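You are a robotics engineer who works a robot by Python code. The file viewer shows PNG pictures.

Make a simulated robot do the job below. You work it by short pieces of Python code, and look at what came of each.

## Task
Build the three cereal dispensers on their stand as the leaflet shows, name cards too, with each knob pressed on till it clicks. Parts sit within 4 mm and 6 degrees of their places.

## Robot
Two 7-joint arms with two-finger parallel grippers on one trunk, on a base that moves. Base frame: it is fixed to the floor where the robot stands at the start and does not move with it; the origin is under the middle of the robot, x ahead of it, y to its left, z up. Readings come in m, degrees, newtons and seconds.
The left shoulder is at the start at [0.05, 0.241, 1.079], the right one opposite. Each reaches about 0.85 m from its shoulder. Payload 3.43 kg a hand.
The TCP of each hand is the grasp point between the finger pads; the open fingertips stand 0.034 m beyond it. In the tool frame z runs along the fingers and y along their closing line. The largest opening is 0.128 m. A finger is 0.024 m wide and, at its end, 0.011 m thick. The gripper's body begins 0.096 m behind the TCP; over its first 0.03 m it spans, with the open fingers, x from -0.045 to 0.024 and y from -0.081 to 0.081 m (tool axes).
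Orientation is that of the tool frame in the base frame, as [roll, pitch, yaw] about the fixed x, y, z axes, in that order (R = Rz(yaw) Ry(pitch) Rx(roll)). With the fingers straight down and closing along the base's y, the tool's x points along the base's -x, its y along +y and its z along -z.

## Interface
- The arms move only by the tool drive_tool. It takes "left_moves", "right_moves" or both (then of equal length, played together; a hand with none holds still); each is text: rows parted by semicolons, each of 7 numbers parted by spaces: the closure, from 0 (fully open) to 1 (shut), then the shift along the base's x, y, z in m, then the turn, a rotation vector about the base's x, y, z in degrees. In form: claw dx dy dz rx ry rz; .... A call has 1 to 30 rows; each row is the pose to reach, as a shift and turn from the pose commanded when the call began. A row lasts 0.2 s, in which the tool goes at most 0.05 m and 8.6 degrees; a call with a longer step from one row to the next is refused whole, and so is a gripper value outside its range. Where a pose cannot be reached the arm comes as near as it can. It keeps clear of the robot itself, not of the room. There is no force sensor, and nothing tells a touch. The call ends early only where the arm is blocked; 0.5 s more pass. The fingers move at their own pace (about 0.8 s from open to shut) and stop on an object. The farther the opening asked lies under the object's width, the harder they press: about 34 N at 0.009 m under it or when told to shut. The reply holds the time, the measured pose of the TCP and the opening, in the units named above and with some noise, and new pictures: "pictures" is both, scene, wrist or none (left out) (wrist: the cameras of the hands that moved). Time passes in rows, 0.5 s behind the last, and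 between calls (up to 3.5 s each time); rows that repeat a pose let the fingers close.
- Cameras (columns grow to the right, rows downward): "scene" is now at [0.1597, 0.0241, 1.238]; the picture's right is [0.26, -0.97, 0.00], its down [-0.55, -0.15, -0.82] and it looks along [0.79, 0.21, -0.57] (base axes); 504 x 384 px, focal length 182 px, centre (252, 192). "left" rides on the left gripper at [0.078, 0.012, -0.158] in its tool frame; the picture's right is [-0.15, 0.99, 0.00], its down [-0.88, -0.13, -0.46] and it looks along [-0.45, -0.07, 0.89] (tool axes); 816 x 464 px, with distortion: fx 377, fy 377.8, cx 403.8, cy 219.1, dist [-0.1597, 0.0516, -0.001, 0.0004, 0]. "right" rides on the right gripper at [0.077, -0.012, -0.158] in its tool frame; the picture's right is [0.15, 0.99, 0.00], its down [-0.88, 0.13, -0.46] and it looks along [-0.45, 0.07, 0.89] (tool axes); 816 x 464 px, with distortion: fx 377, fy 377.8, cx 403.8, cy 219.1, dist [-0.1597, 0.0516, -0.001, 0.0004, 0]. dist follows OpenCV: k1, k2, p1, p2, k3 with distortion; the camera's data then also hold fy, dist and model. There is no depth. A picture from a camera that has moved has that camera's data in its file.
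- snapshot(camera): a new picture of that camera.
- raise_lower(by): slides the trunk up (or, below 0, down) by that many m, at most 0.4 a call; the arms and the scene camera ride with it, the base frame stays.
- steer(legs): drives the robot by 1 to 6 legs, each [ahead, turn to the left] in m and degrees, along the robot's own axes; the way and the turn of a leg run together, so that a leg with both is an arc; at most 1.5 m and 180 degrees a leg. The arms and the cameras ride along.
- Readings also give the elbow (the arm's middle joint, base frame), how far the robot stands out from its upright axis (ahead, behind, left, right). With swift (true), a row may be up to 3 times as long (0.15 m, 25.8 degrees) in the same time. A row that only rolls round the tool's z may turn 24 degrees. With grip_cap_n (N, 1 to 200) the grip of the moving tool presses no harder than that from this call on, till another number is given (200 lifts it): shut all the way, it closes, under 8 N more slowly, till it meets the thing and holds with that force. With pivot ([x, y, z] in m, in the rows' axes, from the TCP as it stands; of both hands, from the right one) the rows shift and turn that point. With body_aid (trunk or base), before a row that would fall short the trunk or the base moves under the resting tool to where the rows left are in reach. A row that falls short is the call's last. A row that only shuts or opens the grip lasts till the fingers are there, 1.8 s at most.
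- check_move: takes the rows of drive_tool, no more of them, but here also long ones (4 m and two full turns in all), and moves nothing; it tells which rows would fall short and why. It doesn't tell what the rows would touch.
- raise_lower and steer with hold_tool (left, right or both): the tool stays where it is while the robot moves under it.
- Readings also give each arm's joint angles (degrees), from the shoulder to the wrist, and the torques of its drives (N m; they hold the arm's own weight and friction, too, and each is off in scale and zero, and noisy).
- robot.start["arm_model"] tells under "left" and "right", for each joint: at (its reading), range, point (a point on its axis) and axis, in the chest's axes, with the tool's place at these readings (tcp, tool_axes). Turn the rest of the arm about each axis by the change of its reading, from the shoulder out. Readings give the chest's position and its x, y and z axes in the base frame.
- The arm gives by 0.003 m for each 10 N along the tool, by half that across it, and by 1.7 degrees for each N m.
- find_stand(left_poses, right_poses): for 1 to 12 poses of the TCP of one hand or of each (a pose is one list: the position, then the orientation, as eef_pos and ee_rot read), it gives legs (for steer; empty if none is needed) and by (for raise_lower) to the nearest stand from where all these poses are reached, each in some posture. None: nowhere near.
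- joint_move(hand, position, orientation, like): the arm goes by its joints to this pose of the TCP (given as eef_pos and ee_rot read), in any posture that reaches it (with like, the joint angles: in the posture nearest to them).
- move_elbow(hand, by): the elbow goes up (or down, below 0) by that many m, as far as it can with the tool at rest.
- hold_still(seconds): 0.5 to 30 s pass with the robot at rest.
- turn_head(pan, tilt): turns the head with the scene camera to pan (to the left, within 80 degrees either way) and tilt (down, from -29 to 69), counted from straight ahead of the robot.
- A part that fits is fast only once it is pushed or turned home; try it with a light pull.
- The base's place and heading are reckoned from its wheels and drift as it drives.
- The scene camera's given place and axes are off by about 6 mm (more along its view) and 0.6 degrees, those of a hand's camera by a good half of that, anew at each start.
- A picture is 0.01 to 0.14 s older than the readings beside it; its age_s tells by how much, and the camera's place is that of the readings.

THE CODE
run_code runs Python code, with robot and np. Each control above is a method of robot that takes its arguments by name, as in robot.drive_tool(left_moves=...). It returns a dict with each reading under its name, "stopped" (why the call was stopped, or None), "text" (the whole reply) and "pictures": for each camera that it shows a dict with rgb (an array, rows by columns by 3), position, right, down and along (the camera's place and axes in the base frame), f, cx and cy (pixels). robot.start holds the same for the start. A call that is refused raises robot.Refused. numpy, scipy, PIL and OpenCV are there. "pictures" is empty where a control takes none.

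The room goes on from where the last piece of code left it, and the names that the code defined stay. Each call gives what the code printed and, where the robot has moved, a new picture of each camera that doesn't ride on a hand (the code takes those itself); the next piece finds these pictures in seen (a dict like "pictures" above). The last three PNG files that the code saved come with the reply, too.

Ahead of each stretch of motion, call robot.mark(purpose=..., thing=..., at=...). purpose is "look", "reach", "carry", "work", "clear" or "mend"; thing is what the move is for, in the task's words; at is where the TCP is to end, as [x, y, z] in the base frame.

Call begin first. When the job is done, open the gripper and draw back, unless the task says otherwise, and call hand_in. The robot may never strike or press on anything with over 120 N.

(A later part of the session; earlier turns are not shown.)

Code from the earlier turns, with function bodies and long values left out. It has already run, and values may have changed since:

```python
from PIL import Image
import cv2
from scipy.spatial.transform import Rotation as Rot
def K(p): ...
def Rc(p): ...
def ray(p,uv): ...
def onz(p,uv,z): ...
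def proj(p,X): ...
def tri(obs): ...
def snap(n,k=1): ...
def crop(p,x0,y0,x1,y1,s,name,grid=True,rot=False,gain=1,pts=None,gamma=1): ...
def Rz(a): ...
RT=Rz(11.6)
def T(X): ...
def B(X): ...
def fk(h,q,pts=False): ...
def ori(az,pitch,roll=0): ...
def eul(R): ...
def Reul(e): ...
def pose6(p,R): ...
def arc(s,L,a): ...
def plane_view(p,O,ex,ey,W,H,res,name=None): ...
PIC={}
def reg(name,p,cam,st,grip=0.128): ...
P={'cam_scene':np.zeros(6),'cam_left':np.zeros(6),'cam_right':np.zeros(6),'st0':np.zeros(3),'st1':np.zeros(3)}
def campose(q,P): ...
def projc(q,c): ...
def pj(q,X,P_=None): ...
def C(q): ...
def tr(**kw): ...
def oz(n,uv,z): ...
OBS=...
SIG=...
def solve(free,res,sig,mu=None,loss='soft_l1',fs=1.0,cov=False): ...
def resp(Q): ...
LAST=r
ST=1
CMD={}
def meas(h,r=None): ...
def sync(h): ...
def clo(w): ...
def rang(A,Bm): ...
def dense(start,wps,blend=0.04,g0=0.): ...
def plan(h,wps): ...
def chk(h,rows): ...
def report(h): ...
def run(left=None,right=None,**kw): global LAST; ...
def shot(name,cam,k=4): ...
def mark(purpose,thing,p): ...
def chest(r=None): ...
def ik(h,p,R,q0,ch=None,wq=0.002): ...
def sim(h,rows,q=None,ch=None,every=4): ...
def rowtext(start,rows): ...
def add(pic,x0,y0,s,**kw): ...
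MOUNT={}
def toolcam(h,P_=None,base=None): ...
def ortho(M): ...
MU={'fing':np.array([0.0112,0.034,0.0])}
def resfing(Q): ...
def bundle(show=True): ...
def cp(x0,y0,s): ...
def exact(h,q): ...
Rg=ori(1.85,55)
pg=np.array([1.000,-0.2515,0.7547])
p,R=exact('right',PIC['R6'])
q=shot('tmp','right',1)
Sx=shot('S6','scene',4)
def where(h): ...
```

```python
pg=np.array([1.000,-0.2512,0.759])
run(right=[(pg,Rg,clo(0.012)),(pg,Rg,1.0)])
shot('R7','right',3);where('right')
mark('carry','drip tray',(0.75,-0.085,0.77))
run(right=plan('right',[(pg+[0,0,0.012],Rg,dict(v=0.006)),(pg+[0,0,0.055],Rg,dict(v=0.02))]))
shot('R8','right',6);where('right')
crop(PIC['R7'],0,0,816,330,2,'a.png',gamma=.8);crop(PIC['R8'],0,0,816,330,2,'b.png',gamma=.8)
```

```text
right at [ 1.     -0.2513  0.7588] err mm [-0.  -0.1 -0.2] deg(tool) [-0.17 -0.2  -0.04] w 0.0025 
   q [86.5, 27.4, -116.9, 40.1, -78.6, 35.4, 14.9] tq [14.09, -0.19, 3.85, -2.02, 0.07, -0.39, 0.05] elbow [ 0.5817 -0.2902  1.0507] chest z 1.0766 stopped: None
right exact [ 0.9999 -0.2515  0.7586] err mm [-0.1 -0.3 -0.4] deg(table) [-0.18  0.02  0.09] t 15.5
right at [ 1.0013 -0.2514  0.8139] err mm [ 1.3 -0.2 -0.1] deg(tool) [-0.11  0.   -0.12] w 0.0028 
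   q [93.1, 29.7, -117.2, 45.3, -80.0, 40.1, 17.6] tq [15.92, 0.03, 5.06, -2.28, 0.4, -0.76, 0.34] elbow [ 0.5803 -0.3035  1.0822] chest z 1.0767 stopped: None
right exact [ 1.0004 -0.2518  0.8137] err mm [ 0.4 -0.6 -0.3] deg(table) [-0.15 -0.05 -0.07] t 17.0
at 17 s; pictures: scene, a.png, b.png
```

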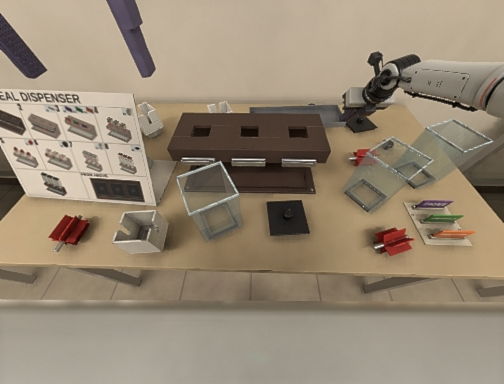

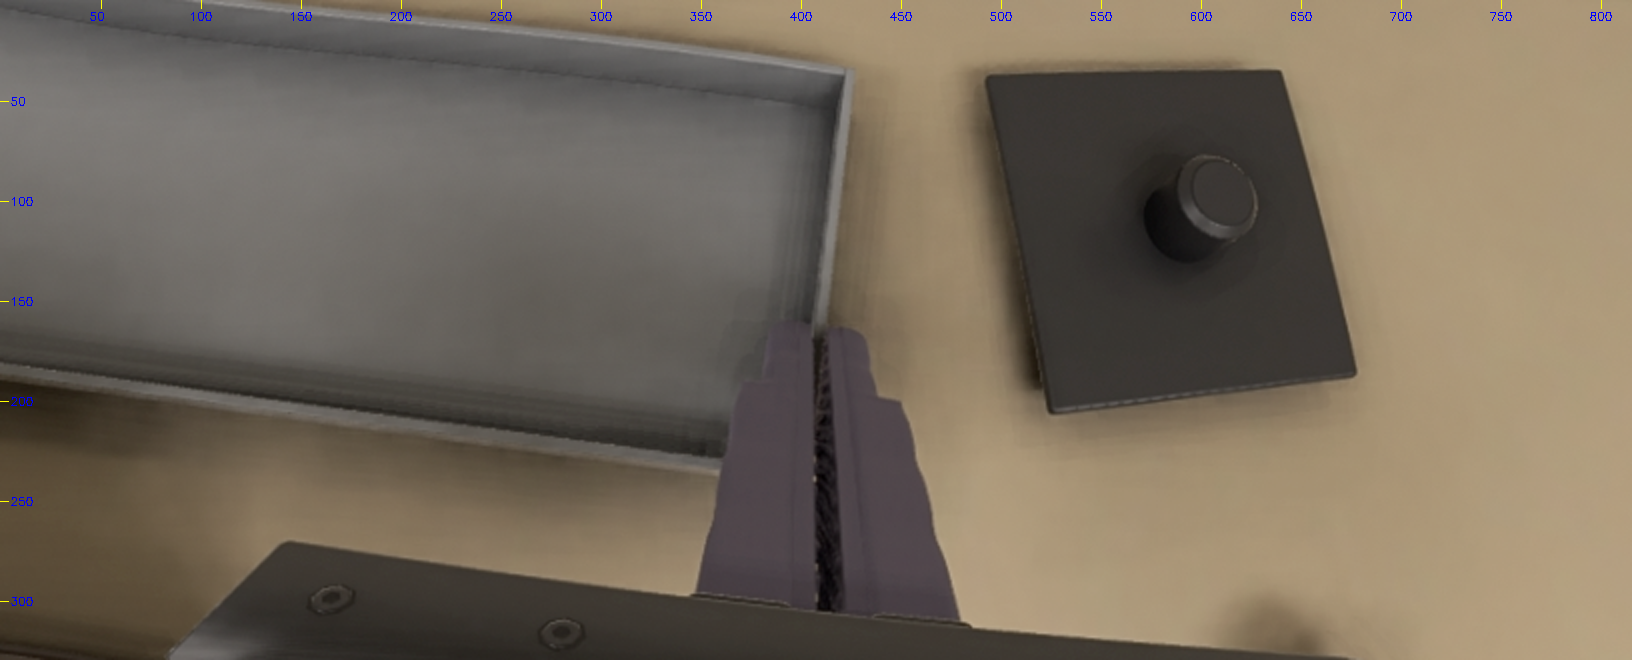

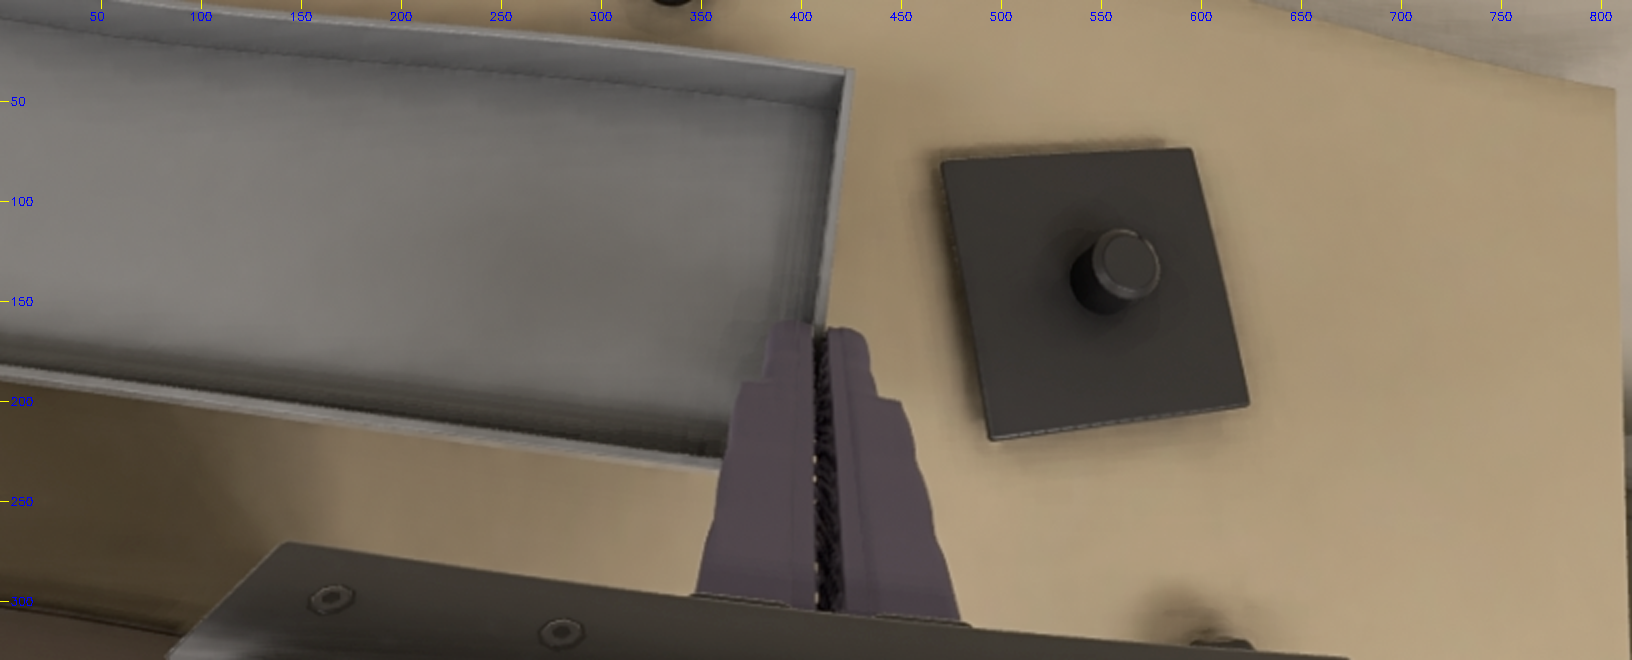

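```python
from scipy.ndimage import map_coordinates,gaussian_filter
def rv(v): return Rot.from_rotvec(v).as_matrix()
def boxE(lo,hi,mode='sil',which='tbv'):
    "edges of a box: (A,B,n1,n2,mode)"
    lo=np.array(lo,float);hi=np.array(hi,float);E=[];I=np.eye(3)
    for ax in range(3):
        a,b=[(1,2),(0,2),(0,1)][ax]
        for sa in (0,1):
            for sb in (0,1):
                kind='v' if ax==2 else ('t' if sb else 'b')
                if kind not in which: continue
                A=lo.copy();A[a]=hi[a] if sa else lo[a];A[b]=hi[b] if sb else lo[b];Bq=A.copy();Bq[ax]=hi[ax]
                E.append((A,Bq,I[a]*(2*sa-1),I[b]*(2*sb-1),mode))
    return E
def holeE(lo,hi,z,mode='all'):
    return [(A,Bq,-n1,n2,mode) for A,Bq,n1,n2,m in boxE([lo[0],lo[1],z-1],[hi[0],hi[1],z],which='t')]
MODEL={}
def m_stand(d):
    f,b,w,h,pit,fa,bf,bz,tz=d
    E=boxE((-f,-w,-fa),(b,w,0),'all','t')+[e for e in boxE((-f,-w,-fa),(b,w,0),'sil','bv') if e[0][0]<0 and e[1][0]<0]
    for k in (-1,0,1): E+=holeE((-h,k*pit-h),(h,k*pit+h),0)
    E+=boxE((-bf,-w,-tz),(b,w,-bz),'sil','tb')
    O=[((-f,-w,-.012),(b,w,0)),((-f,-w,-fa),(-f+.005,w,0)),((b-.02,-w,-bz),(b,w,0)),((-bf,-w,-tz),(b,w,-bz))]+[((-f-.014,k*pit-.048,-.047),(-f,k*pit+.048,-.027)) for k in (-1,0,1)]
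    return E,O
MODEL['stand']=m_stand;P['d_stand']=np.array([0.075,0.091,0.209,0.025,0.135,0.044,0.0985,0.152,0.161])
def m_lid(d):
    w,t=d; return boxE((-w,-w,-t),(w,w,0)),[((-w,-w,-t),(w,w,0)),((-.014,-.014,0),(.014,.014,.026))]
MODEL['lid']=m_lid;P['d_lid']=np.array([0.053,0.004])
def m_tray(d):
    a,b,h,t=d
    E=boxE((-a,-b,-h),(a,b,0),'sil')+holeE((-a+t,-b+t),(a-t,b-t),0)
    return E,[((-a,-b,-h),(a,b,-h+t)),((-a,-b,-h),(-a+t,b,0)),((a-t,-b,-h),(a,b,0)),((-a,-b,-h),(a,-b+t,0)),((-a,b-t,-h),(a,b,0))]
MODEL['tray']=m_tray;P['d_tray']=np.array([0.059,0.179,0.021,0.0035])
def m_hop(d):
    w,h,t=d
    return boxE((-w,-w,-h),(w,w,0),'all','t')+holeE((-w+t,-w+t),(w-t,w-t),0),[]
MODEL['hop']=m_hop;P['d_hop']=np.array([0.0525,0.16,0.003])
OBJ={}
def obj(name,kind,p,yaw=0,R=None,held=None):
    OBJ[name]=dict(kind=kind,held=held);P['x_'+name]=np.r_[p,Rot.from_matrix(Rz(yaw) if R is None else R).as_rotvec()]
def opose(name,Q,q=None):
    x=Q['x_'+name];p,R=x[:3],rv(x[3:]);h=OBJ[name]['held']
    if h:
        tp,tR=q['tool'][h] if q is not None else CMD[h]
        if q is not None and q['cam']==h:
            o,Rm=toolcam0(h,Q);co,cR=campose(q,Q);tR=cR@Rm.T;tp=co-tR@o
        return tp+tR@p,tR@R
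    return p,R
def toolcam0(h,Q):
    c=Q['cam_'+h];o,R=MOUNT[h];return o+R@c[:3],R@rv(c[3:])
def rayhit(o,X,p,R,lo,hi,eps=0.0006):
    ol=(o-p)@R;D=(X-p)@R-ol;lo=np.array(lo)+eps;hi=np.array(hi)-eps
    with np.errstate(divide='ignore',invalid='ignore'):
        t0=(lo-ol)/D;t1=(hi-ol)/D
    tn=np.nanmax(np.minimum(t0,t1),1);tf=np.nanmin(np.maximum(t0,t1),1)
    return (tn<tf)&(tn<1)&(tf>0)
def handmask(q):
    if 'mask' in q: return q['mask']
    H,W=q['rgb'].shape[:2];m=np.zeros((H,W),np.uint8)
    if q['cam']!='scene':
        poly={'right':[(0,400),(55,345),(55,315),(85,285),(110,258),(150,262),(400,298),(690,320),(735,385),(816,460),(816,464),(0,464)],'left':[(0,440),(68,395),(95,352),(118,330),(400,312),(625,272),(685,268),(710,300),(708,348),(816,440),(816,464),(0,464)]}[q['cam']]
        cv2.fillPoly(m,[np.array(poly,np.int32)],1)
        tc=toolcam(q['cam']);g=q['grip']/2
        for s in (-1,1):
            for z0,z1,t0,t1,w0,w1 in ((0.035,0.005,.012,.014,.0125,.014),(0.007,-0.09,.018,.03,.0145,.018)):
                X=np.array([(sx*w,s*(g+k*t),z) for z,t,w in ((z0,t0,w0),(z1,t1,w1)) for sx in (-1,1) for k in (0,1)])
                cv2.fillConvexPoly(m,cv2.convexHull(np.round(proj(tc,X)).astype(np.int32)),1)
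        m=cv2.dilate(m,np.ones((7,7),np.uint8))
    q['mask']=m;return m
def feat(q):
    if 'F' not in q: q['F']=[gaussian_filter(np.sqrt(q['rgb'][...,i].astype(np.float32))*16,0.6) for i in range(3)]
    return q['F']
def findedges(q,name,others=(),r=3,step=5,thr=3.0,sel=None):
    kind=OBJ[name]['kind'];E,O=MODEL[kind](P['d_'+kind]);p,R=opose(name,P,q);o,Rcam=campose(q,P);ol=(o-p)@R
    ii=[];tt=[]
    for i,(A,Bq,n1,n2,mode) in enumerate(E):
        if sel is not None and not sel(i,A,Bq): continue
        f1=n1@(ol-A)>0;f2=n2@(ol-A)>0
        if not (f1 or f2) or (mode=='sil' and f1 and f2): continue
        L=np.linalg.norm(Bq-A);dist=max(0.1,np.linalg.norm((A+Bq)/2-ol));n=max(1,int(L/dist*q['f']/step))
        ii+=[i]*n;tt+=list((np.arange(n)+1)/(n+1))
    if not ii: return None
    ii=np.array(ii);tt=np.array(tt);EA=np.array([e[0] for e in E]);EB=np.array([e[1] for e in E])
    X=(EA[ii]+(EB[ii]-EA[ii])*tt[:,None])@R.T+p;D=(EB[ii]-EA[ii])@R.T;D/=np.linalg.norm(D,axis=1)[:,None]
    c=(X-o)@Rcam;ok=(c[:,2]>0.03)&(np.hypot(c[:,0],c[:,1])<1.75*c[:,2])
    for nm in (name,)+tuple(x for x in others if x!=name):
        k2=OBJ[nm]['kind'];p2,R2_=opose(nm,P,q);O2=MODEL[k2](P['d_'+k2])[1]
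        if k2=='hop' and nm!=name: w,hh,_=P['d_hop'][:3];O2=[((-w,-w,-hh),(w,w,0))]
        for lo,hi in O2: ok&=~rayhit(o,X,p2,R2_,lo,hi,0.0006 if nm==name else -0.003)
    uv=pj(q,X);H,W=q['rgb'].shape[:2]
    ok&=(uv[:,0]>r+2)&(uv[:,0]<W-r-3)&(uv[:,1]>r+2)&(uv[:,1]<H-r-3)
    ii,tt,X,D,uv=ii[ok],tt[ok],X[ok],D[ok],uv[ok]
    if len(ii)==0: return None
    ok=handmask(q)[np.round(uv[:,1]).astype(int),np.round(uv[:,0]).astype(int)]==0
    ii,tt,X,D,uv=ii[ok],tt[ok],X[ok],D[ok],uv[ok]
    if len(ii)==0: return None
    tg=pj(q,X+D*1e-3)-uv;tg/=np.linalg.norm(tg,axis=1)[:,None];nn=np.c_[-tg[:,1],tg[:,0]]
    s=np.arange(-r-1,r+1.01,0.25);al=np.array([-1.5,0,1.5])
    G=uv[:,None,None,:]+s[None,:,None,None]*nn[:,None,None,:]+al[None,None,:,None]*tg[:,None,None,:]
    pr=np.stack([map_coordinates(F,[G[...,1],G[...,0]],order=1,mode='nearest').mean(2) for F in feat(q)],-1)
    g=np.linalg.norm(pr[:,4:]-pr[:,:-4],axis=-1)/np.sqrt(3);s2=s[2:-2]
    pk=np.zeros_like(g,bool);pk[:,1:-1]=(g[:,1:-1]>=g[:,:-2])&(g[:,1:-1]>g[:,2:])
    sc=np.where(pk,g*np.exp(-0.5*(s2/(0.8*r))**2),0);j=sc.argmax(1);k=np.arange(len(j));j=np.clip(j,1,len(s2)-2)
    a,b,c_=g[k,j-1],g[k,j],g[k,j+1];off=s2[j]+0.25*np.clip(0.5*(a-c_)/np.minimum(a-2*b+c_,-1e-6),-1,1)
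    ok=(sc.max(1)>0)&(b>thr)
    return dict(q=q,name=name,ii=ii[ok],tt=tt[ok],uv=(uv+nn*off[:,None])[ok],nn=nn[ok],w=np.clip(b[ok]/12,0.35,1))
def eres(ms,Q):
    out=[];cache={}
    for m in ms:
        kind=OBJ[m['name']]['kind']
        if kind not in cache:
            E=MODEL[kind](Q['d_'+kind])[0];cache[kind]=(np.array([e[0] for e in E]),np.array([e[1] for e in E]))
        EA,EB=cache[kind];p,R=opose(m['name'],Q,m['q']);ii=m['ii']
        X=(EA[ii]+(EB[ii]-EA[ii])*m['tt'][:,None])@R.T+p
        out.append(((pj(m['q'],X,Q)-m['uv'])*m['nn']).sum(1)*m['w'])
    return out
def draw(q,names,box=None,s=2,fn='a.png',ms=(),gamma=.75,hid=False):
    if isinstance(q,str): q=PIC[q]
    H,W=q['rgb'].shape[:2];x0,y0,x1,y1=box or (0,0,W,H if q['cam']=='scene' else 350)
    a=(255*(q['rgb'][y0:y1,x0:x1]/255.)**gamma).astype(np.uint8);im=np.ascontiguousarray(cv2.resize(a,None,fx=s,fy=s,interpolation=cv2.INTER_CUBIC))
    f=lambda uv:np.round((uv-[x0,y0]+.5)*s*16-8).astype(np.int32)
    o,Rcam=campose(q,P)
    for k,nm in enumerate(names):
        kind=OBJ[nm]['kind'];p,R=opose(nm,P,q);ol=(o-p)@R
        for A,Bq,n1,n2,mode in MODEL[kind](P['d_'+kind])[0]:
            if not hid and not(n1@(ol-A)>0 or n2@(ol-A)>0): continue
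            X=np.linspace(A,Bq,12)@R.T+p;c=(X-o)@Rcam;X=X[(c[:,2]>.03)&(np.hypot(c[:,0],c[:,1])<1.75*c[:,2])]
            if len(X)>1: cv2.polylines(im,[f(pj(q,X))],False,[(0,255,0),(0,255,255),(255,0,255),(255,255,0)][k%4],1,cv2.LINE_AA,4)
    for m in ms:
        if m['q'] is q:
            for uv in m['uv']: cv2.circle(im,tuple(int(v) for v in f(uv)),24,(255,0,0),-1,cv2.LINE_AA,4)
    st=10 if s>=5 else 20 if s>=3 else 50
    for u in range((x0//st+1)*st,x1,st): X=int((u-x0+.5)*s);cv2.line(im,(X,0),(X,8),(255,255,0),1);cv2.putText(im,str(u),(X-12,20),0,0.38,(0,0,255),1)
    for v in range((y0//st+1)*st,y1,st): Y=int((v-y0+.5)*s);cv2.line(im,(0,Y),(8,Y),(255,255,0),1);cv2.putText(im,str(v),(10,Y+4),0,0.38,(0,0,255),1)
    Image.fromarray(im).save(fn)
def efit(pairs,free,sig=None,rs=(4,2.5,1.5),others=(),extra=None,mu=None,thr=3.0,sel=None,verbose=True,step=5,spx=0.6):
    "pairs: (picture name, object name)"
    S=dict(SIG);S.update(sig or {});M=dict(MU)
    for k in free:
        if k[:2] in ('x_','d_'): M[k]=P[k].copy()
    M.update(mu or {})
    for r_ in rs:
        ms=[findedges(PIC[a],b,others,r_,step,thr,sel) for a,b in pairs];ms=[m for m in ms if m is not None and len(m['ii'])]
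        sd=solve(free,lambda Q:np.concatenate([x/spx for x in eres(ms,Q)]+([extra(Q)] if extra else [])),S,M,loss='cauchy',cov=True)
    if verbose:
        print(' | '.join('%s/%s n%d %.2f'%(m['q']['name'],m['name'],len(x),np.median(np.abs(x))) for m,x in zip(ms,eres(ms,P))))
        for k in free:
            if k.startswith('x_'): print(k,P[k][:3],'rpy',np.round(eul(rv(P[k][3:])),2),'sd',sd[k])
            elif not k.startswith('e_'): print(k,P[k],'sd',sd[k])
    return ms
UP=np.array([.02,.02,.02,1e-5,1e-5,.1])
obj('stand','stand',(0.815,0.095,0.877),0)
obj('lid1','lid',(0.6288,-0.016,0.7293),4.8)
obj('lid2','lid',(1.0843,-0.3565,0.729),-17.5)
obj('tray0','tray',(1.0415,-0.0723,0.738),1.85)
obj('hop1','hop',(0.6177,0.1795,0.886),28.5)
obj('hop2','hop',(0.715,-0.2665,0.886),36.5)
obj('hop3','hop',(0.7997,-0.455,0.886),23)
oth=('stand','hop1','hop2','hop3')
pairs=[(a,b) for a in ('S0','L0','R0','S1','S2','L2','R2','R3','R4','R5','R6') for b in ('stand','lid1','lid2','tray0') if not (a=='S1' or (a in('S0','S2') and b in('tray0',)))]+[(a,'lid2') for a in ('R7','R8')]
for a in ('R7','R8'): P['e_'+a]=np.zeros(6)
es=['e_'+a for a in sorted(set(a for a,b in pairs))]
for k in es: SIG[k]=np.r_[[.0002]*3,[.0005]*3]
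xs=['x_stand','x_lid1','x_lid2','x_tray0']
sg={k:UP for k in xs};sg.update(d_stand=np.full(9,.003),d_lid=np.array([.003,.002]),d_tray=np.array([.003,.003,.003,.001]))
import time;t=time.time()
ms=efit(pairs,['cam_scene','cam_left','cam_right','fing','st0','d_stand','d_lid','d_tray']+xs+es,sg,rs=(3,2),others=oth,extra=resfing,step=7)
print(time.time()-t)
draw('R2',['stand','lid1','tray0'],ms=ms,fn='a.png');draw('R4',['stand','lid2','tray0'],ms=ms,fn='b.png');draw('L2',['stand','lid1','hop1'],ms=ms,fn='c.png')
```

```text
S0/stand n67 0.17 | S0/lid1 n17 0.15 | S0/lid2 n6 1.08 | L0/stand n20 0.07 | L0/lid1 n36 0.22 | R0/stand n13 0.25 | R0/lid1 n5 0.18 | S2/stand n100 0.17 | S2/lid1 n21 0.13 | S2/lid2 n8 0.54 | L2/stand n123 0.14 | L2/lid1 n33 0.14 | R2/stand n126 0.16 | R2/lid1 n40 0.12 | R2/tray0 n21 0.15 | R3/stand n59 0.13 | R3/lid1 n8 0.28 | R3/tray0 n79 0.19 | R4/stand n59 0.22 | R4/lid2 n10 1.01 | R4/tray0 n174 0.22 | R5/stand n6 0.10 | R5/lid2 n16 0.40 | R5/tray0 n229 0.14 | R6/stand n3 0.69 | R6/lid2 n11 0.45 | R6/tray0 n193 0.14 | R7/lid2 n12 0.34 | R8/lid2 n15 0.61
cam_scene [-0.0021  0.0026  0.0044  0.0126 -0.0053  0.0006] sd [0.0016 0.0014 0.0009 0.0022 0.0024 0.0017]
cam_left [ 0.0044  0.     -0.0004  0.0035  0.0019  0.0016] sd [0.0004 0.0005 0.0007 0.0013 0.0015 0.0013]
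cam_right [-0.0009  0.0022  0.0012 -0.0015 -0.0024  0.0039] sd [0.0002 0.0003 0.0006 0.0007 0.0006 0.001 ]
fing [ 0.0113  0.034  -0.0001] sd [0.0002 0.0005 0.0003]
st0 [-0.0038  0.0008  0.0031] sd [0.0007 0.0006 0.0027]
d_stand [0.0764 0.0895 0.2093 0.0246 0.1355 0.0433 0.1    0.1518 0.1581] sd [0.0002 0.0002 0.0002 0.0001 0.0002 0.0009 0.0003 0.0009 0.0008]
d_lid [0.0536 0.0024] sd [0.0002 0.0008]
d_tray [0.0598 0.178  0.0208 0.0029] sd [0.0002 0.0003 0.0006 0.0001]
x_stand [0.815  0.095  0.8782] rpy [ 0.   -0.    0.13] sd [0.0004 0.0003 0.0008 0.     0.     0.0011]
x_lid1 [ 0.6284 -0.0162  0.7311] rpy [0.   0.   4.82] sd [0.0004 0.0003 0.0011 0.     0.     0.0034]
x_lid2 [ 1.0849 -0.3567  0.7279] rpy [ -0.    -0.   -17.23] sd [0.0006 0.0005 0.001  0.     0.     0.0073]
x_tray0 [ 1.0406 -0.0728  0.7389] rpy [0.   0.   1.93] sd [0.0004 0.0003 0.0008 0.     0.     0.0011]
21.331599950790405
at 17 s; pictures: a.png, b.png, c.png
```

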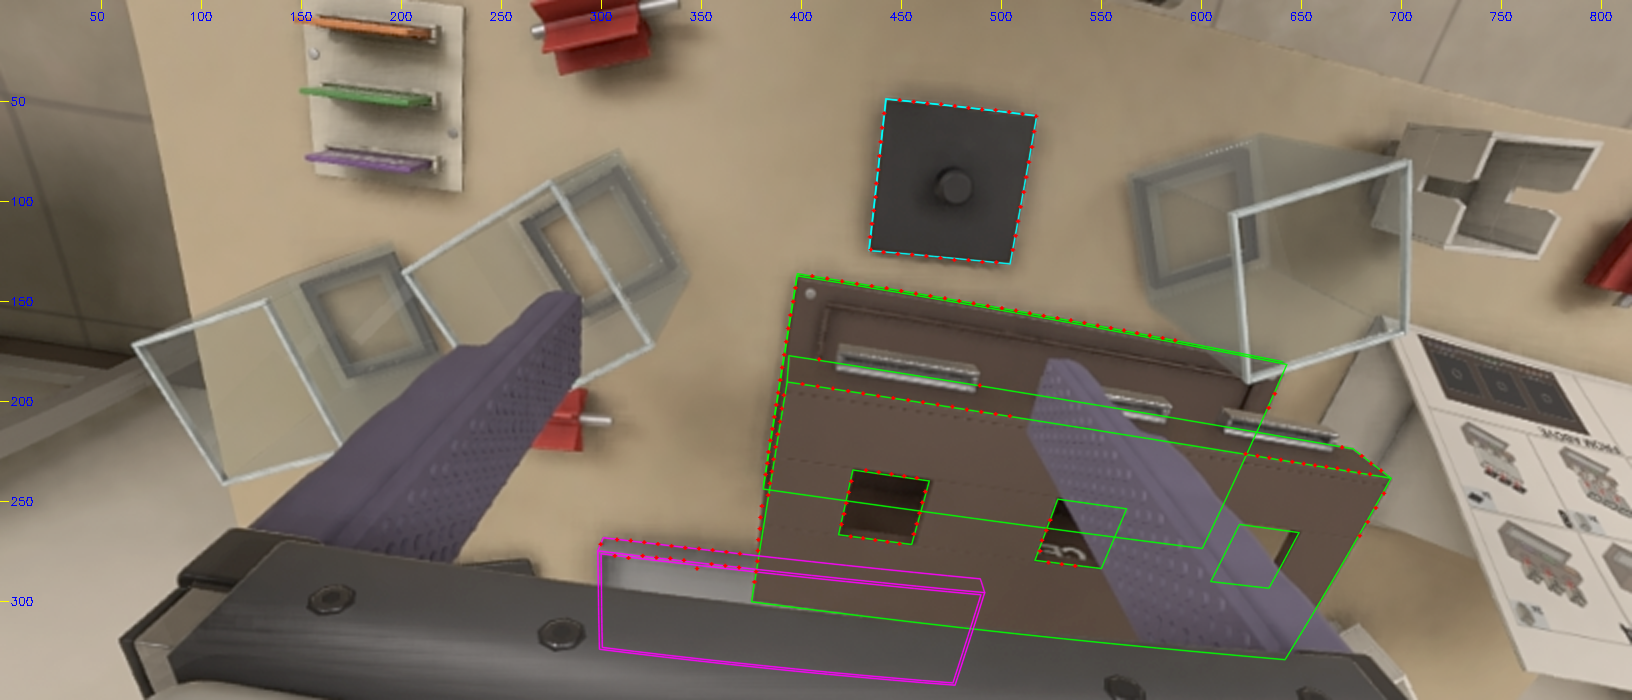

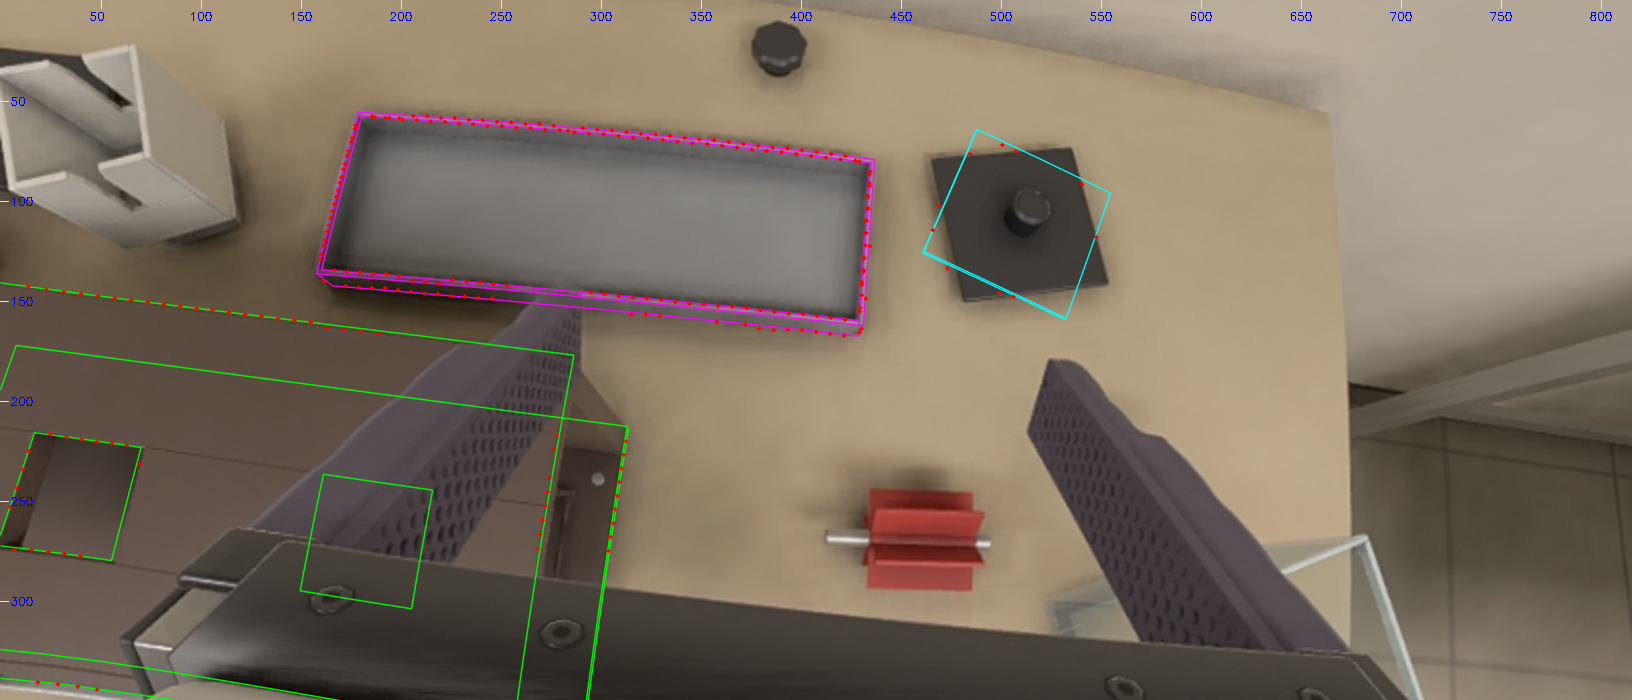

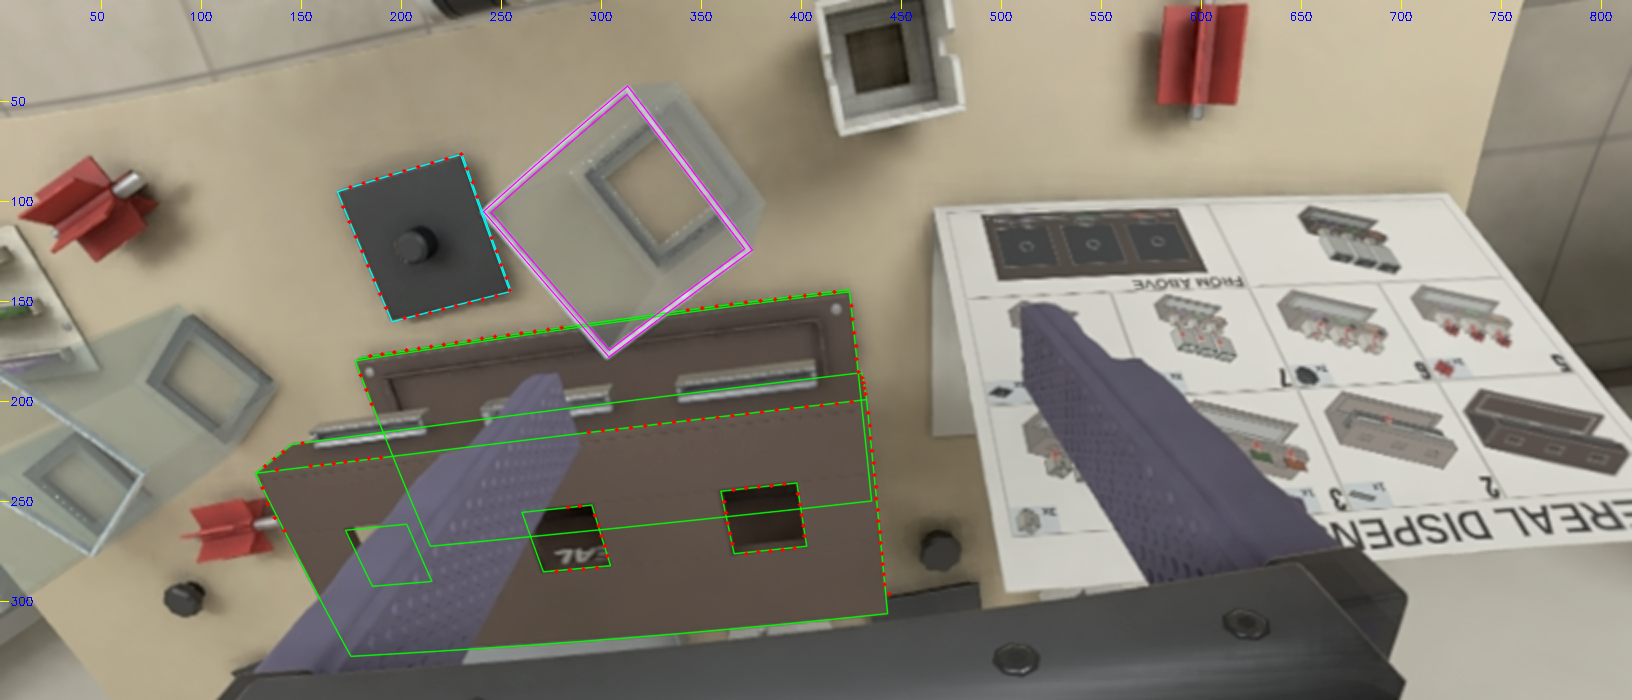

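```python
def toolnow(h):
    p=robot.snapshot(camera=h)['pictures'][h];o,R=MOUNT[h];Rt=ortho(RT.T@Rc(p))@R.T;return T(p['position'])-Rt@o,Rt
def shot(name,cam,k=4):
    p=snap(cam,k);q=reg(name,p,cam,ST,LAST[cam+'_grip_width'] if cam!='scene' else 0)
    q['tool']={h:(exact(h,q) if h==cam else toolnow(h)) for h in ('left','right')};P.pop('e_'+name,None);return q
obj('lid2','lid',(1.0843,-0.3565,0.7305),17.5)
ms=efit(pairs,['cam_scene','cam_left','cam_right','fing','st0','d_stand','d_lid','d_tray']+xs+es,sg,rs=(3,1.6),others=oth,extra=resfing,step=7)
def grab(name,src,h,tool):
    p,R=opose(src,P);tp,tR=tool
    obj(name,OBJ[src]['kind'],tR.T@(p-tp),R=tR.T@R,held=h)
def true_tool(q):
    o,Rm=toolcam0(q['cam'],P);co,cR=campose(q,P);tR=cR@Rm.T;return co-tR@o,tR
grab('tray','tray0','right',true_tool(PIC['R7']))
shot('R8','right',6);shot('S8','scene',6);shot('L8','left',6)
HELD=np.array([.003,.003,.003,.05,.05,.05])
ms=efit([('R8','tray'),('S8','tray')],['x_tray'],{'x_tray':HELD},rs=(5,3,1.6),others=('stand',))
p,R=opose('tray',P,PIC['R8']);print(p,eul(R))
draw('R8',['tray','lid2'],ms=ms,fn='a.png');draw('S8',['tray','stand'],(160,80,400,200),6,'b.png',ms)
```

```text
S0/stand n67 0.16 | S0/lid1 n17 0.11 | S0/lid2 n5 0.18 | L0/stand n21 0.10 | L0/lid1 n36 0.26 | R0/stand n12 0.16 | R0/lid1 n5 0.21 | S2/stand n100 0.15 | S2/lid1 n21 0.21 | S2/lid2 n12 0.44 | L2/stand n123 0.13 | L2/lid1 n33 0.11 | R2/stand n128 0.17 | R2/lid1 n40 0.11 | R2/tray0 n21 0.29 | R3/stand n60 0.09 | R3/lid1 n10 0.32 | R3/lid2 n5 0.33 | R3/tray0 n79 0.24 | R4/stand n58 0.20 | R4/lid2 n42 0.14 | R4/tray0 n173 0.20 | R5/stand n8 0.12 | R5/lid2 n68 0.14 | R5/tray0 n226 0.15 | R6/stand n4 0.06 | R6/lid2 n88 0.15 | R6/tray0 n193 0.20 | R7/lid2 n88 0.14 | R8/lid2 n71 0.11
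cam_scene [-0.0008  0.0011  0.0041  0.012  -0.0065  0.0003] sd [0.0015 0.0013 0.0009 0.002  0.0024 0.0016]
cam_left [ 0.0048  0.0002 -0.0006  0.0025 -0.0002  0.0024] sd [0.0004 0.0005 0.0007 0.0013 0.0014 0.0012]
cam_right [-0.0012  0.0026  0.0011 -0.0014 -0.002   0.0042] sd [0.0002 0.0003 0.0006 0.0007 0.0006 0.0009]
fing [ 0.0112  0.0337 -0.0003] sd [0.0002 0.0005 0.0003]
st0 [-0.0029  0.0012  0.003 ] sd [0.0007 0.0006 0.0026]
d_stand [0.0762 0.0887 0.2089 0.0245 0.1353 0.0432 0.1    0.1513 0.1566] sd [0.0002 0.0002 0.0002 0.0001 0.0002 0.0009 0.0003 0.0008 0.0007]
d_lid [0.0536 0.0025] sd [0.0001 0.0004]
d_tray [0.0598 0.1781 0.0206 0.0029] sd [0.0001 0.0003 0.0006 0.0001]
x_stand [0.8147 0.0944 0.8799] rpy [ 0.   -0.    0.07] sd [0.0004 0.0003 0.0008 0.     0.     0.0011]
x_lid1 [ 0.6286 -0.0165  0.733 ] rpy [0.   0.   4.78] sd [0.0004 0.0003 0.001  0.     0.     0.0034]
x_lid2 [ 1.0826 -0.3559  0.7304] rpy [-0.   -0.   16.28] sd [0.0004 0.0003 0.0008 0.     0.     0.0014]
x_tray0 [ 1.0404 -0.0729  0.7389] rpy [0.   0.   1.93] sd [0.0004 0.0003 0.0008 0.     0.     0.0011]
R8/tray n265 0.11 | S8/tray n45 0.24
x_tray [ 0.0248 -0.1772  0.046 ] rpy [178.62 -35.28   0.15] sd [0.0001 0.0001 0.0002 0.002  0.0008 0.0054]
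[ 1.0417 -0.0733  0.7898] [-1.4455  0.2399  1.6544]
at 17 s; pictures: a.png, b.png
```

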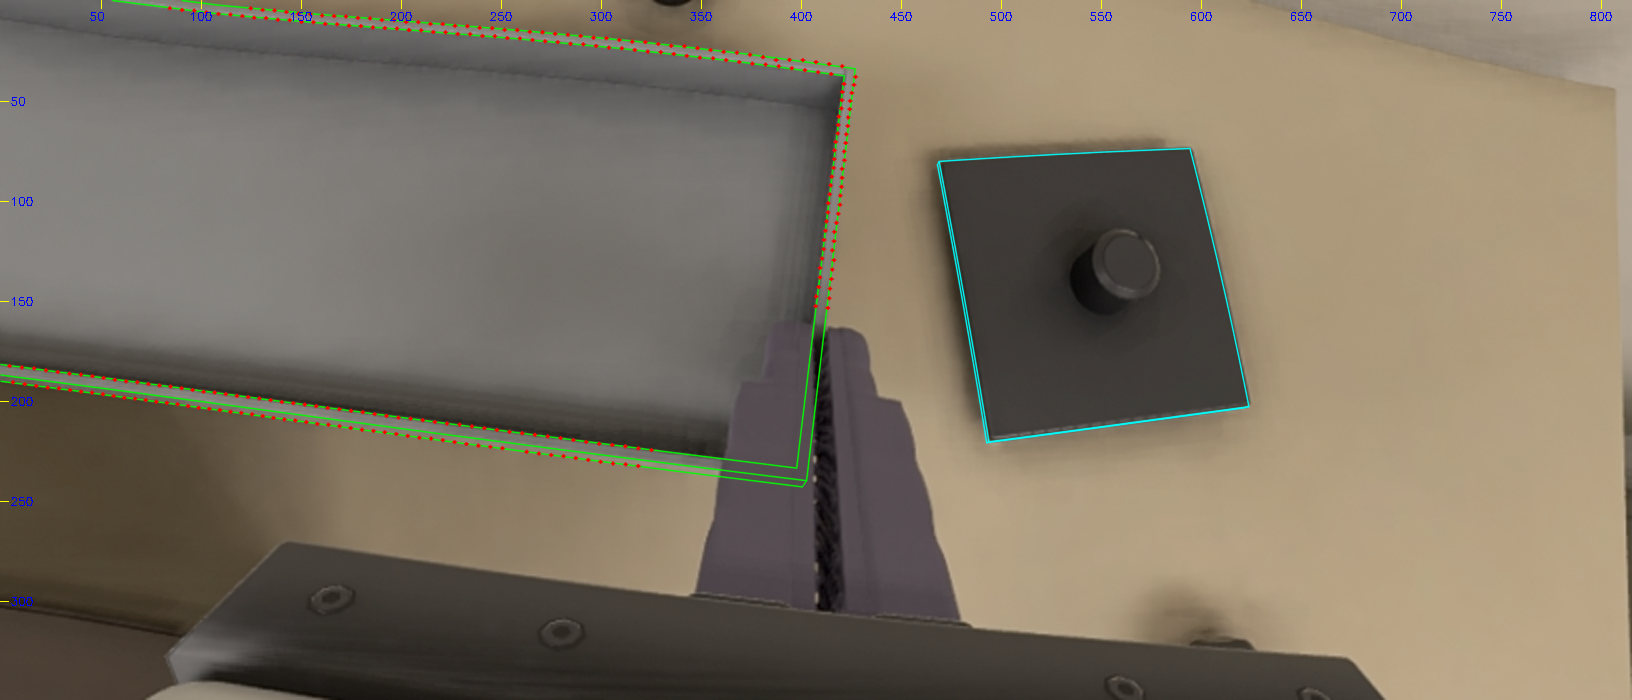

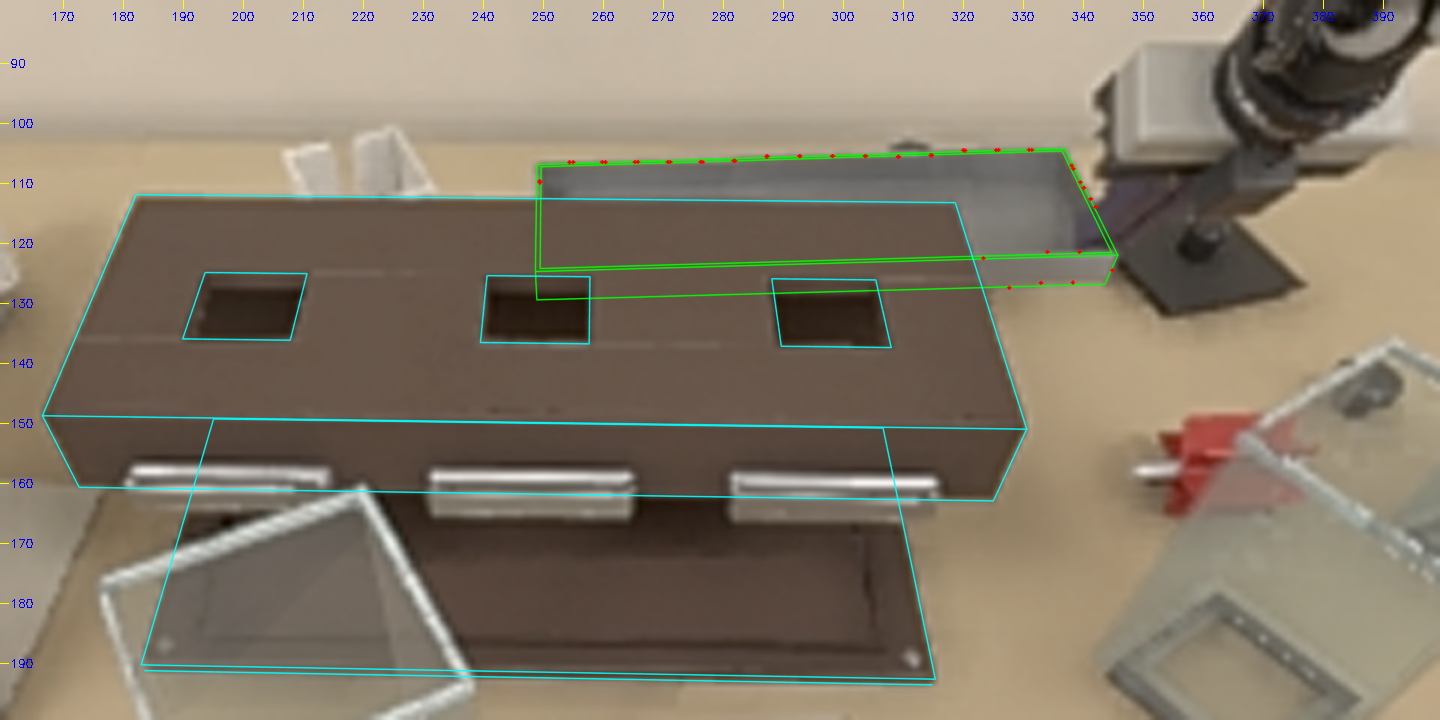

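```python
ZT=0.7195
def surf(lo,hi,d=0.008):
    lo=np.array(lo,float);hi=np.array(hi,float);g=[np.linspace(lo[i],hi[i],max(2,int((hi[i]-lo[i])/d)+2)) for i in range(3)]
    G=np.stack(np.meshgrid(*g,indexing='ij'),-1).reshape(-1,3)
    return G[((G==lo)|(G==hi)).any(1)]
def sdf(X,p,R,lo,hi):
    c=(np.array(lo)+hi)/2;h=(np.array(hi)-lo)/2;d=np.abs((X-p)@R-c)-h
    return np.linalg.norm(np.maximum(d,0),axis=1)+np.minimum(d.max(1),0)
def handpts(h,w):
    g=w/2;s=1 if h=='left' else -1;L={}
    L['fing']=np.vstack([surf((-.012,g,0.005),(.012,g+.012,.034),.005),surf((-.012,-g-.012,0.005),(.012,-g,.034),.005),surf((-.0135,g,-.045),(.0135,g+.019,.005)),surf((-.0135,-g-.019,-.045),(.0135,-g,.005)),surf((-.015,g,-.096),(.015,g+.022,-.045)),surf((-.015,-g-.022,-.096),(.015,-g,-.045))])
    L['body']=np.vstack([surf((-.045,-.081,-.126),(.024,.081,-.096),.01),surf((-.05,-.075,-.165),(.035,.075,-.126),.012),surf((-.042,-.042,-.28),(.042,.042,-.165),.015)])
    L['cam']=surf((.055,s*.012-.026,-.2),(.11,s*.012+.026,-.145),.012)
    return L
WORLD={}
def wobj(n,p,yaw,*boxes): WORLD[n]=(np.array(p,float),Rz(yaw),boxes)
def world_stand():
    f,b,w,h,pit,fa,bf,bz,tz=P['d_stand'];p=P['x_stand'][:3];yaw=np.degrees(P['x_stand'][5])
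    wobj('stand',p,yaw,((-f,-w,-.013),(b,w,0)),((-f,-w,-fa),(-f+.006,w,0)),((b-.019,-w,-bz),(b,w,0)),*[((-f-.013,k*pit-.046,-.046),(-f,k*pit+.046,-.028)) for k in (-1,0,1)])
    wobj('standbase',p,yaw,((-bf,-w,-tz),(b,w,-bz+.005)))
world_stand()
wobj('table',(0.865,0.09,ZT),0,((-.378,-.72,-.03),(.378,.72,0)));wobj('wall',(1.27,0,1),0,((0,-2,-1),(.1,2,1)))
for n in ('hop1','hop2','hop3'): wobj(n,np.r_[P['x_'+n][:2],0.889],np.degrees(P['x_'+n][5]),((-.0535,-.0535,-.169),(.0535,.0535,0)))
for n in ('lid1','lid2'): wobj(n,np.r_[P['x_'+n][:2],0.733],np.degrees(P['x_'+n][5]),((-.054,-.054,-.012),(.054,.054,0)),((-.014,-.014,0),(.014,.014,.028)))
wobj('pad3',(0.855,-0.302,0.748),5,((-.033,-.042,-.028),(.033,.06,.03)))
X1=oz('R3',cp(210,100,5)(131,95),.748);X2=oz('R2',cp(50,0,5)(1079,80),.748);print('pad2 ends',X1,X2)
wobj('pad2',(X1+X2)/2,np.degrees(np.arctan2(*(X1-X2)[1::-1]))-90,((-.033,-.052,-.028),(.033,.052,.03)))
wobj('hous1',(0.55,0.345,0.826),3,((-.043,-.043,-.106),(.043,.043,0)))
wobj('hous3',(1.04,0.245,0.826),15,((-.045,-.045,-.106),(.045,.045,0)))
wobj('hous2',(1.0,0.48,0.826),0,((-.055,-.055,-.106),(.055,.055,0)))
WORLD['leaflet']=(np.array([0.66,0.367,0.725]),Rz(-2)@Rot.from_euler('y',-61,degrees=True).as_matrix(),(((0,0,-.012),(.3,.43,0)),))
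def clear(pts,p,R,skip=()):
    best={}
    for k,X in pts.items():
        Y=X@R.T+p;c=Y.mean(0);rad=np.linalg.norm(Y-c,axis=1).max()
        for n,(po,Ro,bs) in WORLD.items():
            if n in skip: continue
            for lo,hi in bs:
                if sdf(c[None],po,Ro,lo,hi)[0]>rad+0.05: continue
                d=sdf(Y,po,Ro,lo,hi).min()
                if d<best.get((k,n),0.05): best[(k,n)]=d
    return best
def heldpts(name,boxes):
    x=P['x_'+name];return np.vstack([surf(lo,hi) for lo,hi in boxes])@rv(x[3:]).T+x[:3]
def pathclear(h,rows,held=None,skip=(),lim=0.03,start=None):
    res={};prev=start or CMD[h]
    for i,(p,R,g) in enumerate(rows):
        pts=handpts(h,max(0.128*(1-g),held[1] if held else 0))
        if held: pts['held']=held[0]
        for pp,RR in (((p+prev[0])/2,ortho(R+prev[1])),(p,R)):
            for k,d in clear(pts,pp,RR,skip).items():
                if d<res.get(k,(lim,))[0]: res[k]=(d,i)
        prev=(p,R)
    print('clear:',', '.join('%s-%s %.0fmm@%d'%(k[0],k[1],1000*d,i) for k,(d,i) in sorted(res.items(),key=lambda x:x[1][0])))
def toolfor(name,p,R):
    x=P['x_'+name];Rt=R@rv(x[3:]).T;return np.array(p)-Rt@x[:3],Rt
a_,b_,h_,_=P['d_tray'];TP=heldpts('tray',[((-a_,-b_,-h_),(a_,b_,0))])
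pts=handpts('right',0.003);pts['held']=TP
from scipy.optimize import minimize
def cl(c,yaw,zs): return min(min(clear(pts,*toolfor('tray',(c[0],c[1],z),Rz(yaw))).values(),default=.05) for z in zs)
for yaw in (-14,-18,-22,-26,-30):
    s=minimize(lambda c:-cl(c,yaw,(0.86,)),[0.598,-0.092],method='Nelder-Mead',options=dict(xatol=5e-4,fatol=1e-4,initial_simplex=np.array([[0.598,-0.092],[0.608,-0.092],[0.598,-0.102]]),maxfev=40))
    print(yaw,s.x,-s.fun,toolfor('tray',(*s.x,.82),Rz(yaw))[0], [round(cl((0.6+d,-0.095),yaw,(0.86,)),3) for d in (-.01,0,.01)])
```

```text
pad2 ends [ 0.5419 -0.2196  0.748 ] [ 0.572  -0.3163  0.748 ]
-14 [ 0.548  -0.1345] 0.05 [ 0.4599 -0.2957  0.8392] [np.float64(0.019), np.float64(0.017), np.float64(0.008)]
-18 [ 0.548  -0.1345] 0.05 [ 0.4489 -0.2892  0.8392] [np.float64(0.016), np.float64(0.014), np.float64(0.004)]
-22 [ 0.548  -0.1345] 0.05 [ 0.4383 -0.2819  0.8392] [np.float64(0.013), np.float64(0.003), np.float64(0.001)]
-26 [ 0.538 -0.132] 0.05 [ 0.4183 -0.2714  0.8392] [np.float64(0.01), np.float64(0.006), np.float64(-0.003)]
-30 [ 0.523  -0.1183] 0.05 [ 0.3939 -0.249   0.8392] [np.float64(0.008), np.float64(-0.002), np.float64(-0.005)]
at 17 s; pictures: none, as the robot has not moved
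```

```python
def traypath(w):
    return [(0.588,-0.108,-13),tuple(w[0:3]),tuple(w[3:6]),tuple(w[6:9]),(0.796,0.0945,0)]
flat=np.vstack([surf((-a_,-b_,-h_),(a_,b_,0),.012)]);flat=flat[(np.abs(flat[:,0])>a_-1e-4)|(np.abs(flat[:,1])>b_-1e-4)];flat=flat[flat[:,2]>-1e-4]
x=P['x_tray'];pp={'held':flat@rv(x[3:]).T+x[:3],'body':surf((-.045,-.081,-.165),(.03,.081,-.096),.02)}
skip=[n for n in WORLD if n not in('hop1','hop2','stand')]
def cost(w):
    W=np.array(traypath(w*np.tile([1,1,200],3)));c=0
    for i in range(4):
        for t in (0,.25,.5,.75):
            q=W[i]*(1-t)+W[i+1]*t
            for d in clear(pp,*toolfor('tray',(q[0],q[1],.795),Rz(q[2])),skip).values(): c+=max(0,.035-d)**3*1e5
    D=np.diff(W/[1,1,300],axis=0);return c+3*(D**2).sum()
w0=np.array([0.66,-0.07,-.1,0.74,0.0,-.08,0.79,0.06,-.02])
s=minimize(cost,w0,method='L-BFGS-B',options=dict(eps=1e-3,maxiter=12));W=np.array(traypath(s.x*np.tile([1,1,200],3)));print(W)
def tw(c,z,**o): return (*toolfor('tray',(c[0],c[1],z),Rz(c[2])),o)
start=(CMD['right'][0]+[0,0,.14],CMD['right'][1])
wpA=[tw((0.95,-0.075,0),.945),tw(W[0],.94,b=1),tw(W[0],.815,v=.03,b=0)]
wpB=[tw(W[1],.81,v=.025,w=4),tw(W[2],.797,v=.025,w=4),tw(W[3],.78,v=.025,w=4),tw(W[4],.768,v=.02,w=4)]
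rows=dense(start,wpA+wpB,g0=1.);pathclear('right',rows,(TP,.003),start=start)
c,A=chest();sim('right',rows,ch=(c+[0,0,.14],A),every=3);
```

```text
[[  0.588   -0.108  -13.    ]
 [  0.6376  -0.0882 -49.3483]
 [  0.7189   0.0133 -26.9782]
 [  0.7728   0.0565  -5.5415]
 [  0.796    0.0945   0.    ]]
clear: fing-stand -5mm@38, held-pad2 7mm@26, held-lid1 12mm@31, held-standbase 14mm@38, fing-standbase 19mm@38, fing-pad2 20mm@18, held-stand 21mm@18, held-hop1 21mm@17, held-hop2 23mm@12, body-stand 25mm@38, held-table 28mm@38, body-hop2 28mm@38
0 [ 0.959 -0.252  0.958] [ 100.   39. -122.   65.  -90.   38.   33.] err 0.0 elbow [ 0.553 -0.346  1.248]
3 [ 0.834 -0.256  0.963] [ 110.   58. -127.  102. -116.   45.   62.] err 0.0 elbow [ 0.473 -0.423  1.264]
6 [ 0.709 -0.261  0.962] [ 113.   78. -129.  130. -132.   59.   74.] err 0.0 elbow [ 0.383 -0.469  1.237]
8 [ 0.626 -0.265  0.961] [ 114.   93. -130.  144. -136.   66.   72.] err 7.3 elbow [ 0.31  -0.481  1.205]
9 [ 0.584 -0.267  0.96 ] [ 115.  101. -127.  144. -125.   67.   61.] err 33.0 elbow [ 0.269 -0.479  1.187]
10 [ 0.542 -0.269  0.96 ] [ 112.  114. -122.  144. -115.   66.   45.] err 55.4 elbow [ 0.207 -0.464  1.165]
11 [ 0.512 -0.27   0.951] [ 105.  127. -120.  144. -110.   58.   29.] err 66.9 elbow [ 0.139 -0.432  1.161]
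12 [ 0.503 -0.271  0.928] [ 104.  136. -129.  144. -118.   46.   23.] err 63.7 elbow [ 0.101 -0.404  1.154]
13 [ 0.503 -0.271  0.898] [ 114.  147. -144.  144. -135.   47.   20.] err 51.5 elbow [ 0.076 -0.355  1.1  ]
14 [ 0.503 -0.271  0.868] [ 114.  147. -147.  144. -140.   48.   23.] err 39.3 elbow [ 0.076 -0.354  1.098]
15 [ 0.503 -0.271  0.839] [ 113.  147. -147.  144. -140.   50.   23.] err 42.3 elbow [ 0.075 -0.354  1.101]
16 [ 0.5   -0.261  0.834] [ 113.  147. -147.  144. -139.   50.   25.] err 53.0 elbow [ 0.074 -0.354  1.103]
17 [ 0.497 -0.25   0.833] [ 113.  147. -147.  144. -138.   50.   28.] err 64.0 elbow [ 0.073 -0.354  1.104]
18 [ 0.493 -0.239  0.833] [ 112.  147. -147.  144. -136.   51.   30.] err 75.2 elbow [ 0.073 -0.354  1.104]
19 [ 0.49  -0.228  0.832] [ 112.  147. -147.  144. -135.   51.   33.] err 86.5 elbow [ 0.073 -0.354  1.104]
20 [ 0.487 -0.217  0.832] [ 113.  147. -147.  144. -133.   52.   36.] err 97.8 elbow [ 0.073 -0.354  1.104]
21 [ 0.483 -0.205  0.831] [ 113.  147. -147.  144. -132.   53.   38.] err 109.0 elbow [ 0.074 -0.354  1.103]
22 [ 0.48  -0.194  0.83 ] [ 113.  147. -147.  144. -131.   54.   42.] err 120.1 elbow [ 0.075 -0.354  1.101]
23 [ 0.477 -0.183  0.83 ] [ 114.  147. -147.  144. -129.   56.   45.] err 131.1 elbow [ 0.076 -0.354  1.099]
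24 [ 0.48  -0.173  0.829] [ 115.  147. -147.  144. -128.   58.   46.] err 139.8 elbow [ 0.079 -0.354  1.093]
25 [ 0.491 -0.164  0.827] [ 117.  147. -147.  144. -126.   60.   45.] err 145.8 elbow [ 0.084 -0.354  1.085]
26 [ 0.51  -0.155  0.825] [ 120.  147. -147.  144. -125.   61.   42.] err 149.8 elbow [ 0.09  -0.354  1.075]
27 [ 0.532 -0.147  0.823] [ 123.  147. -147.  144. -123.   61.   38.] err 154.3 elbow [ 0.097 -0.354  1.065]
28 [ 0.554 -0.139  0.821] [ 125.  147. -147.  144. -122.   62.   34.] err 160.2 elbow [ 0.104 -0.354  1.056]
30 [ 0.598 -0.126  0.816] [  65.   40. -116.  131. -161.   97.  132.] err 0.0 elbow [ 0.525 -0.35   1.103]
33 [ 0.661 -0.119  0.807] [  71.   42. -117.  123. -161.   80.  118.] err 0.0 elbow [ 0.527 -0.361  1.128]
36 [ 0.719 -0.107  0.796] [  74.   41. -118.  113. -158.   65.  107.] err 0.0 elbow [ 0.536 -0.356  1.142]
38 [ 0.75  -0.083  0.787] [  75.   36. -117.  105. -156.   59.  102.] err 0.0 elbow [ 0.55  -0.335  1.14 ]
at 17 s; pictures: none, as the robot has not moved
```

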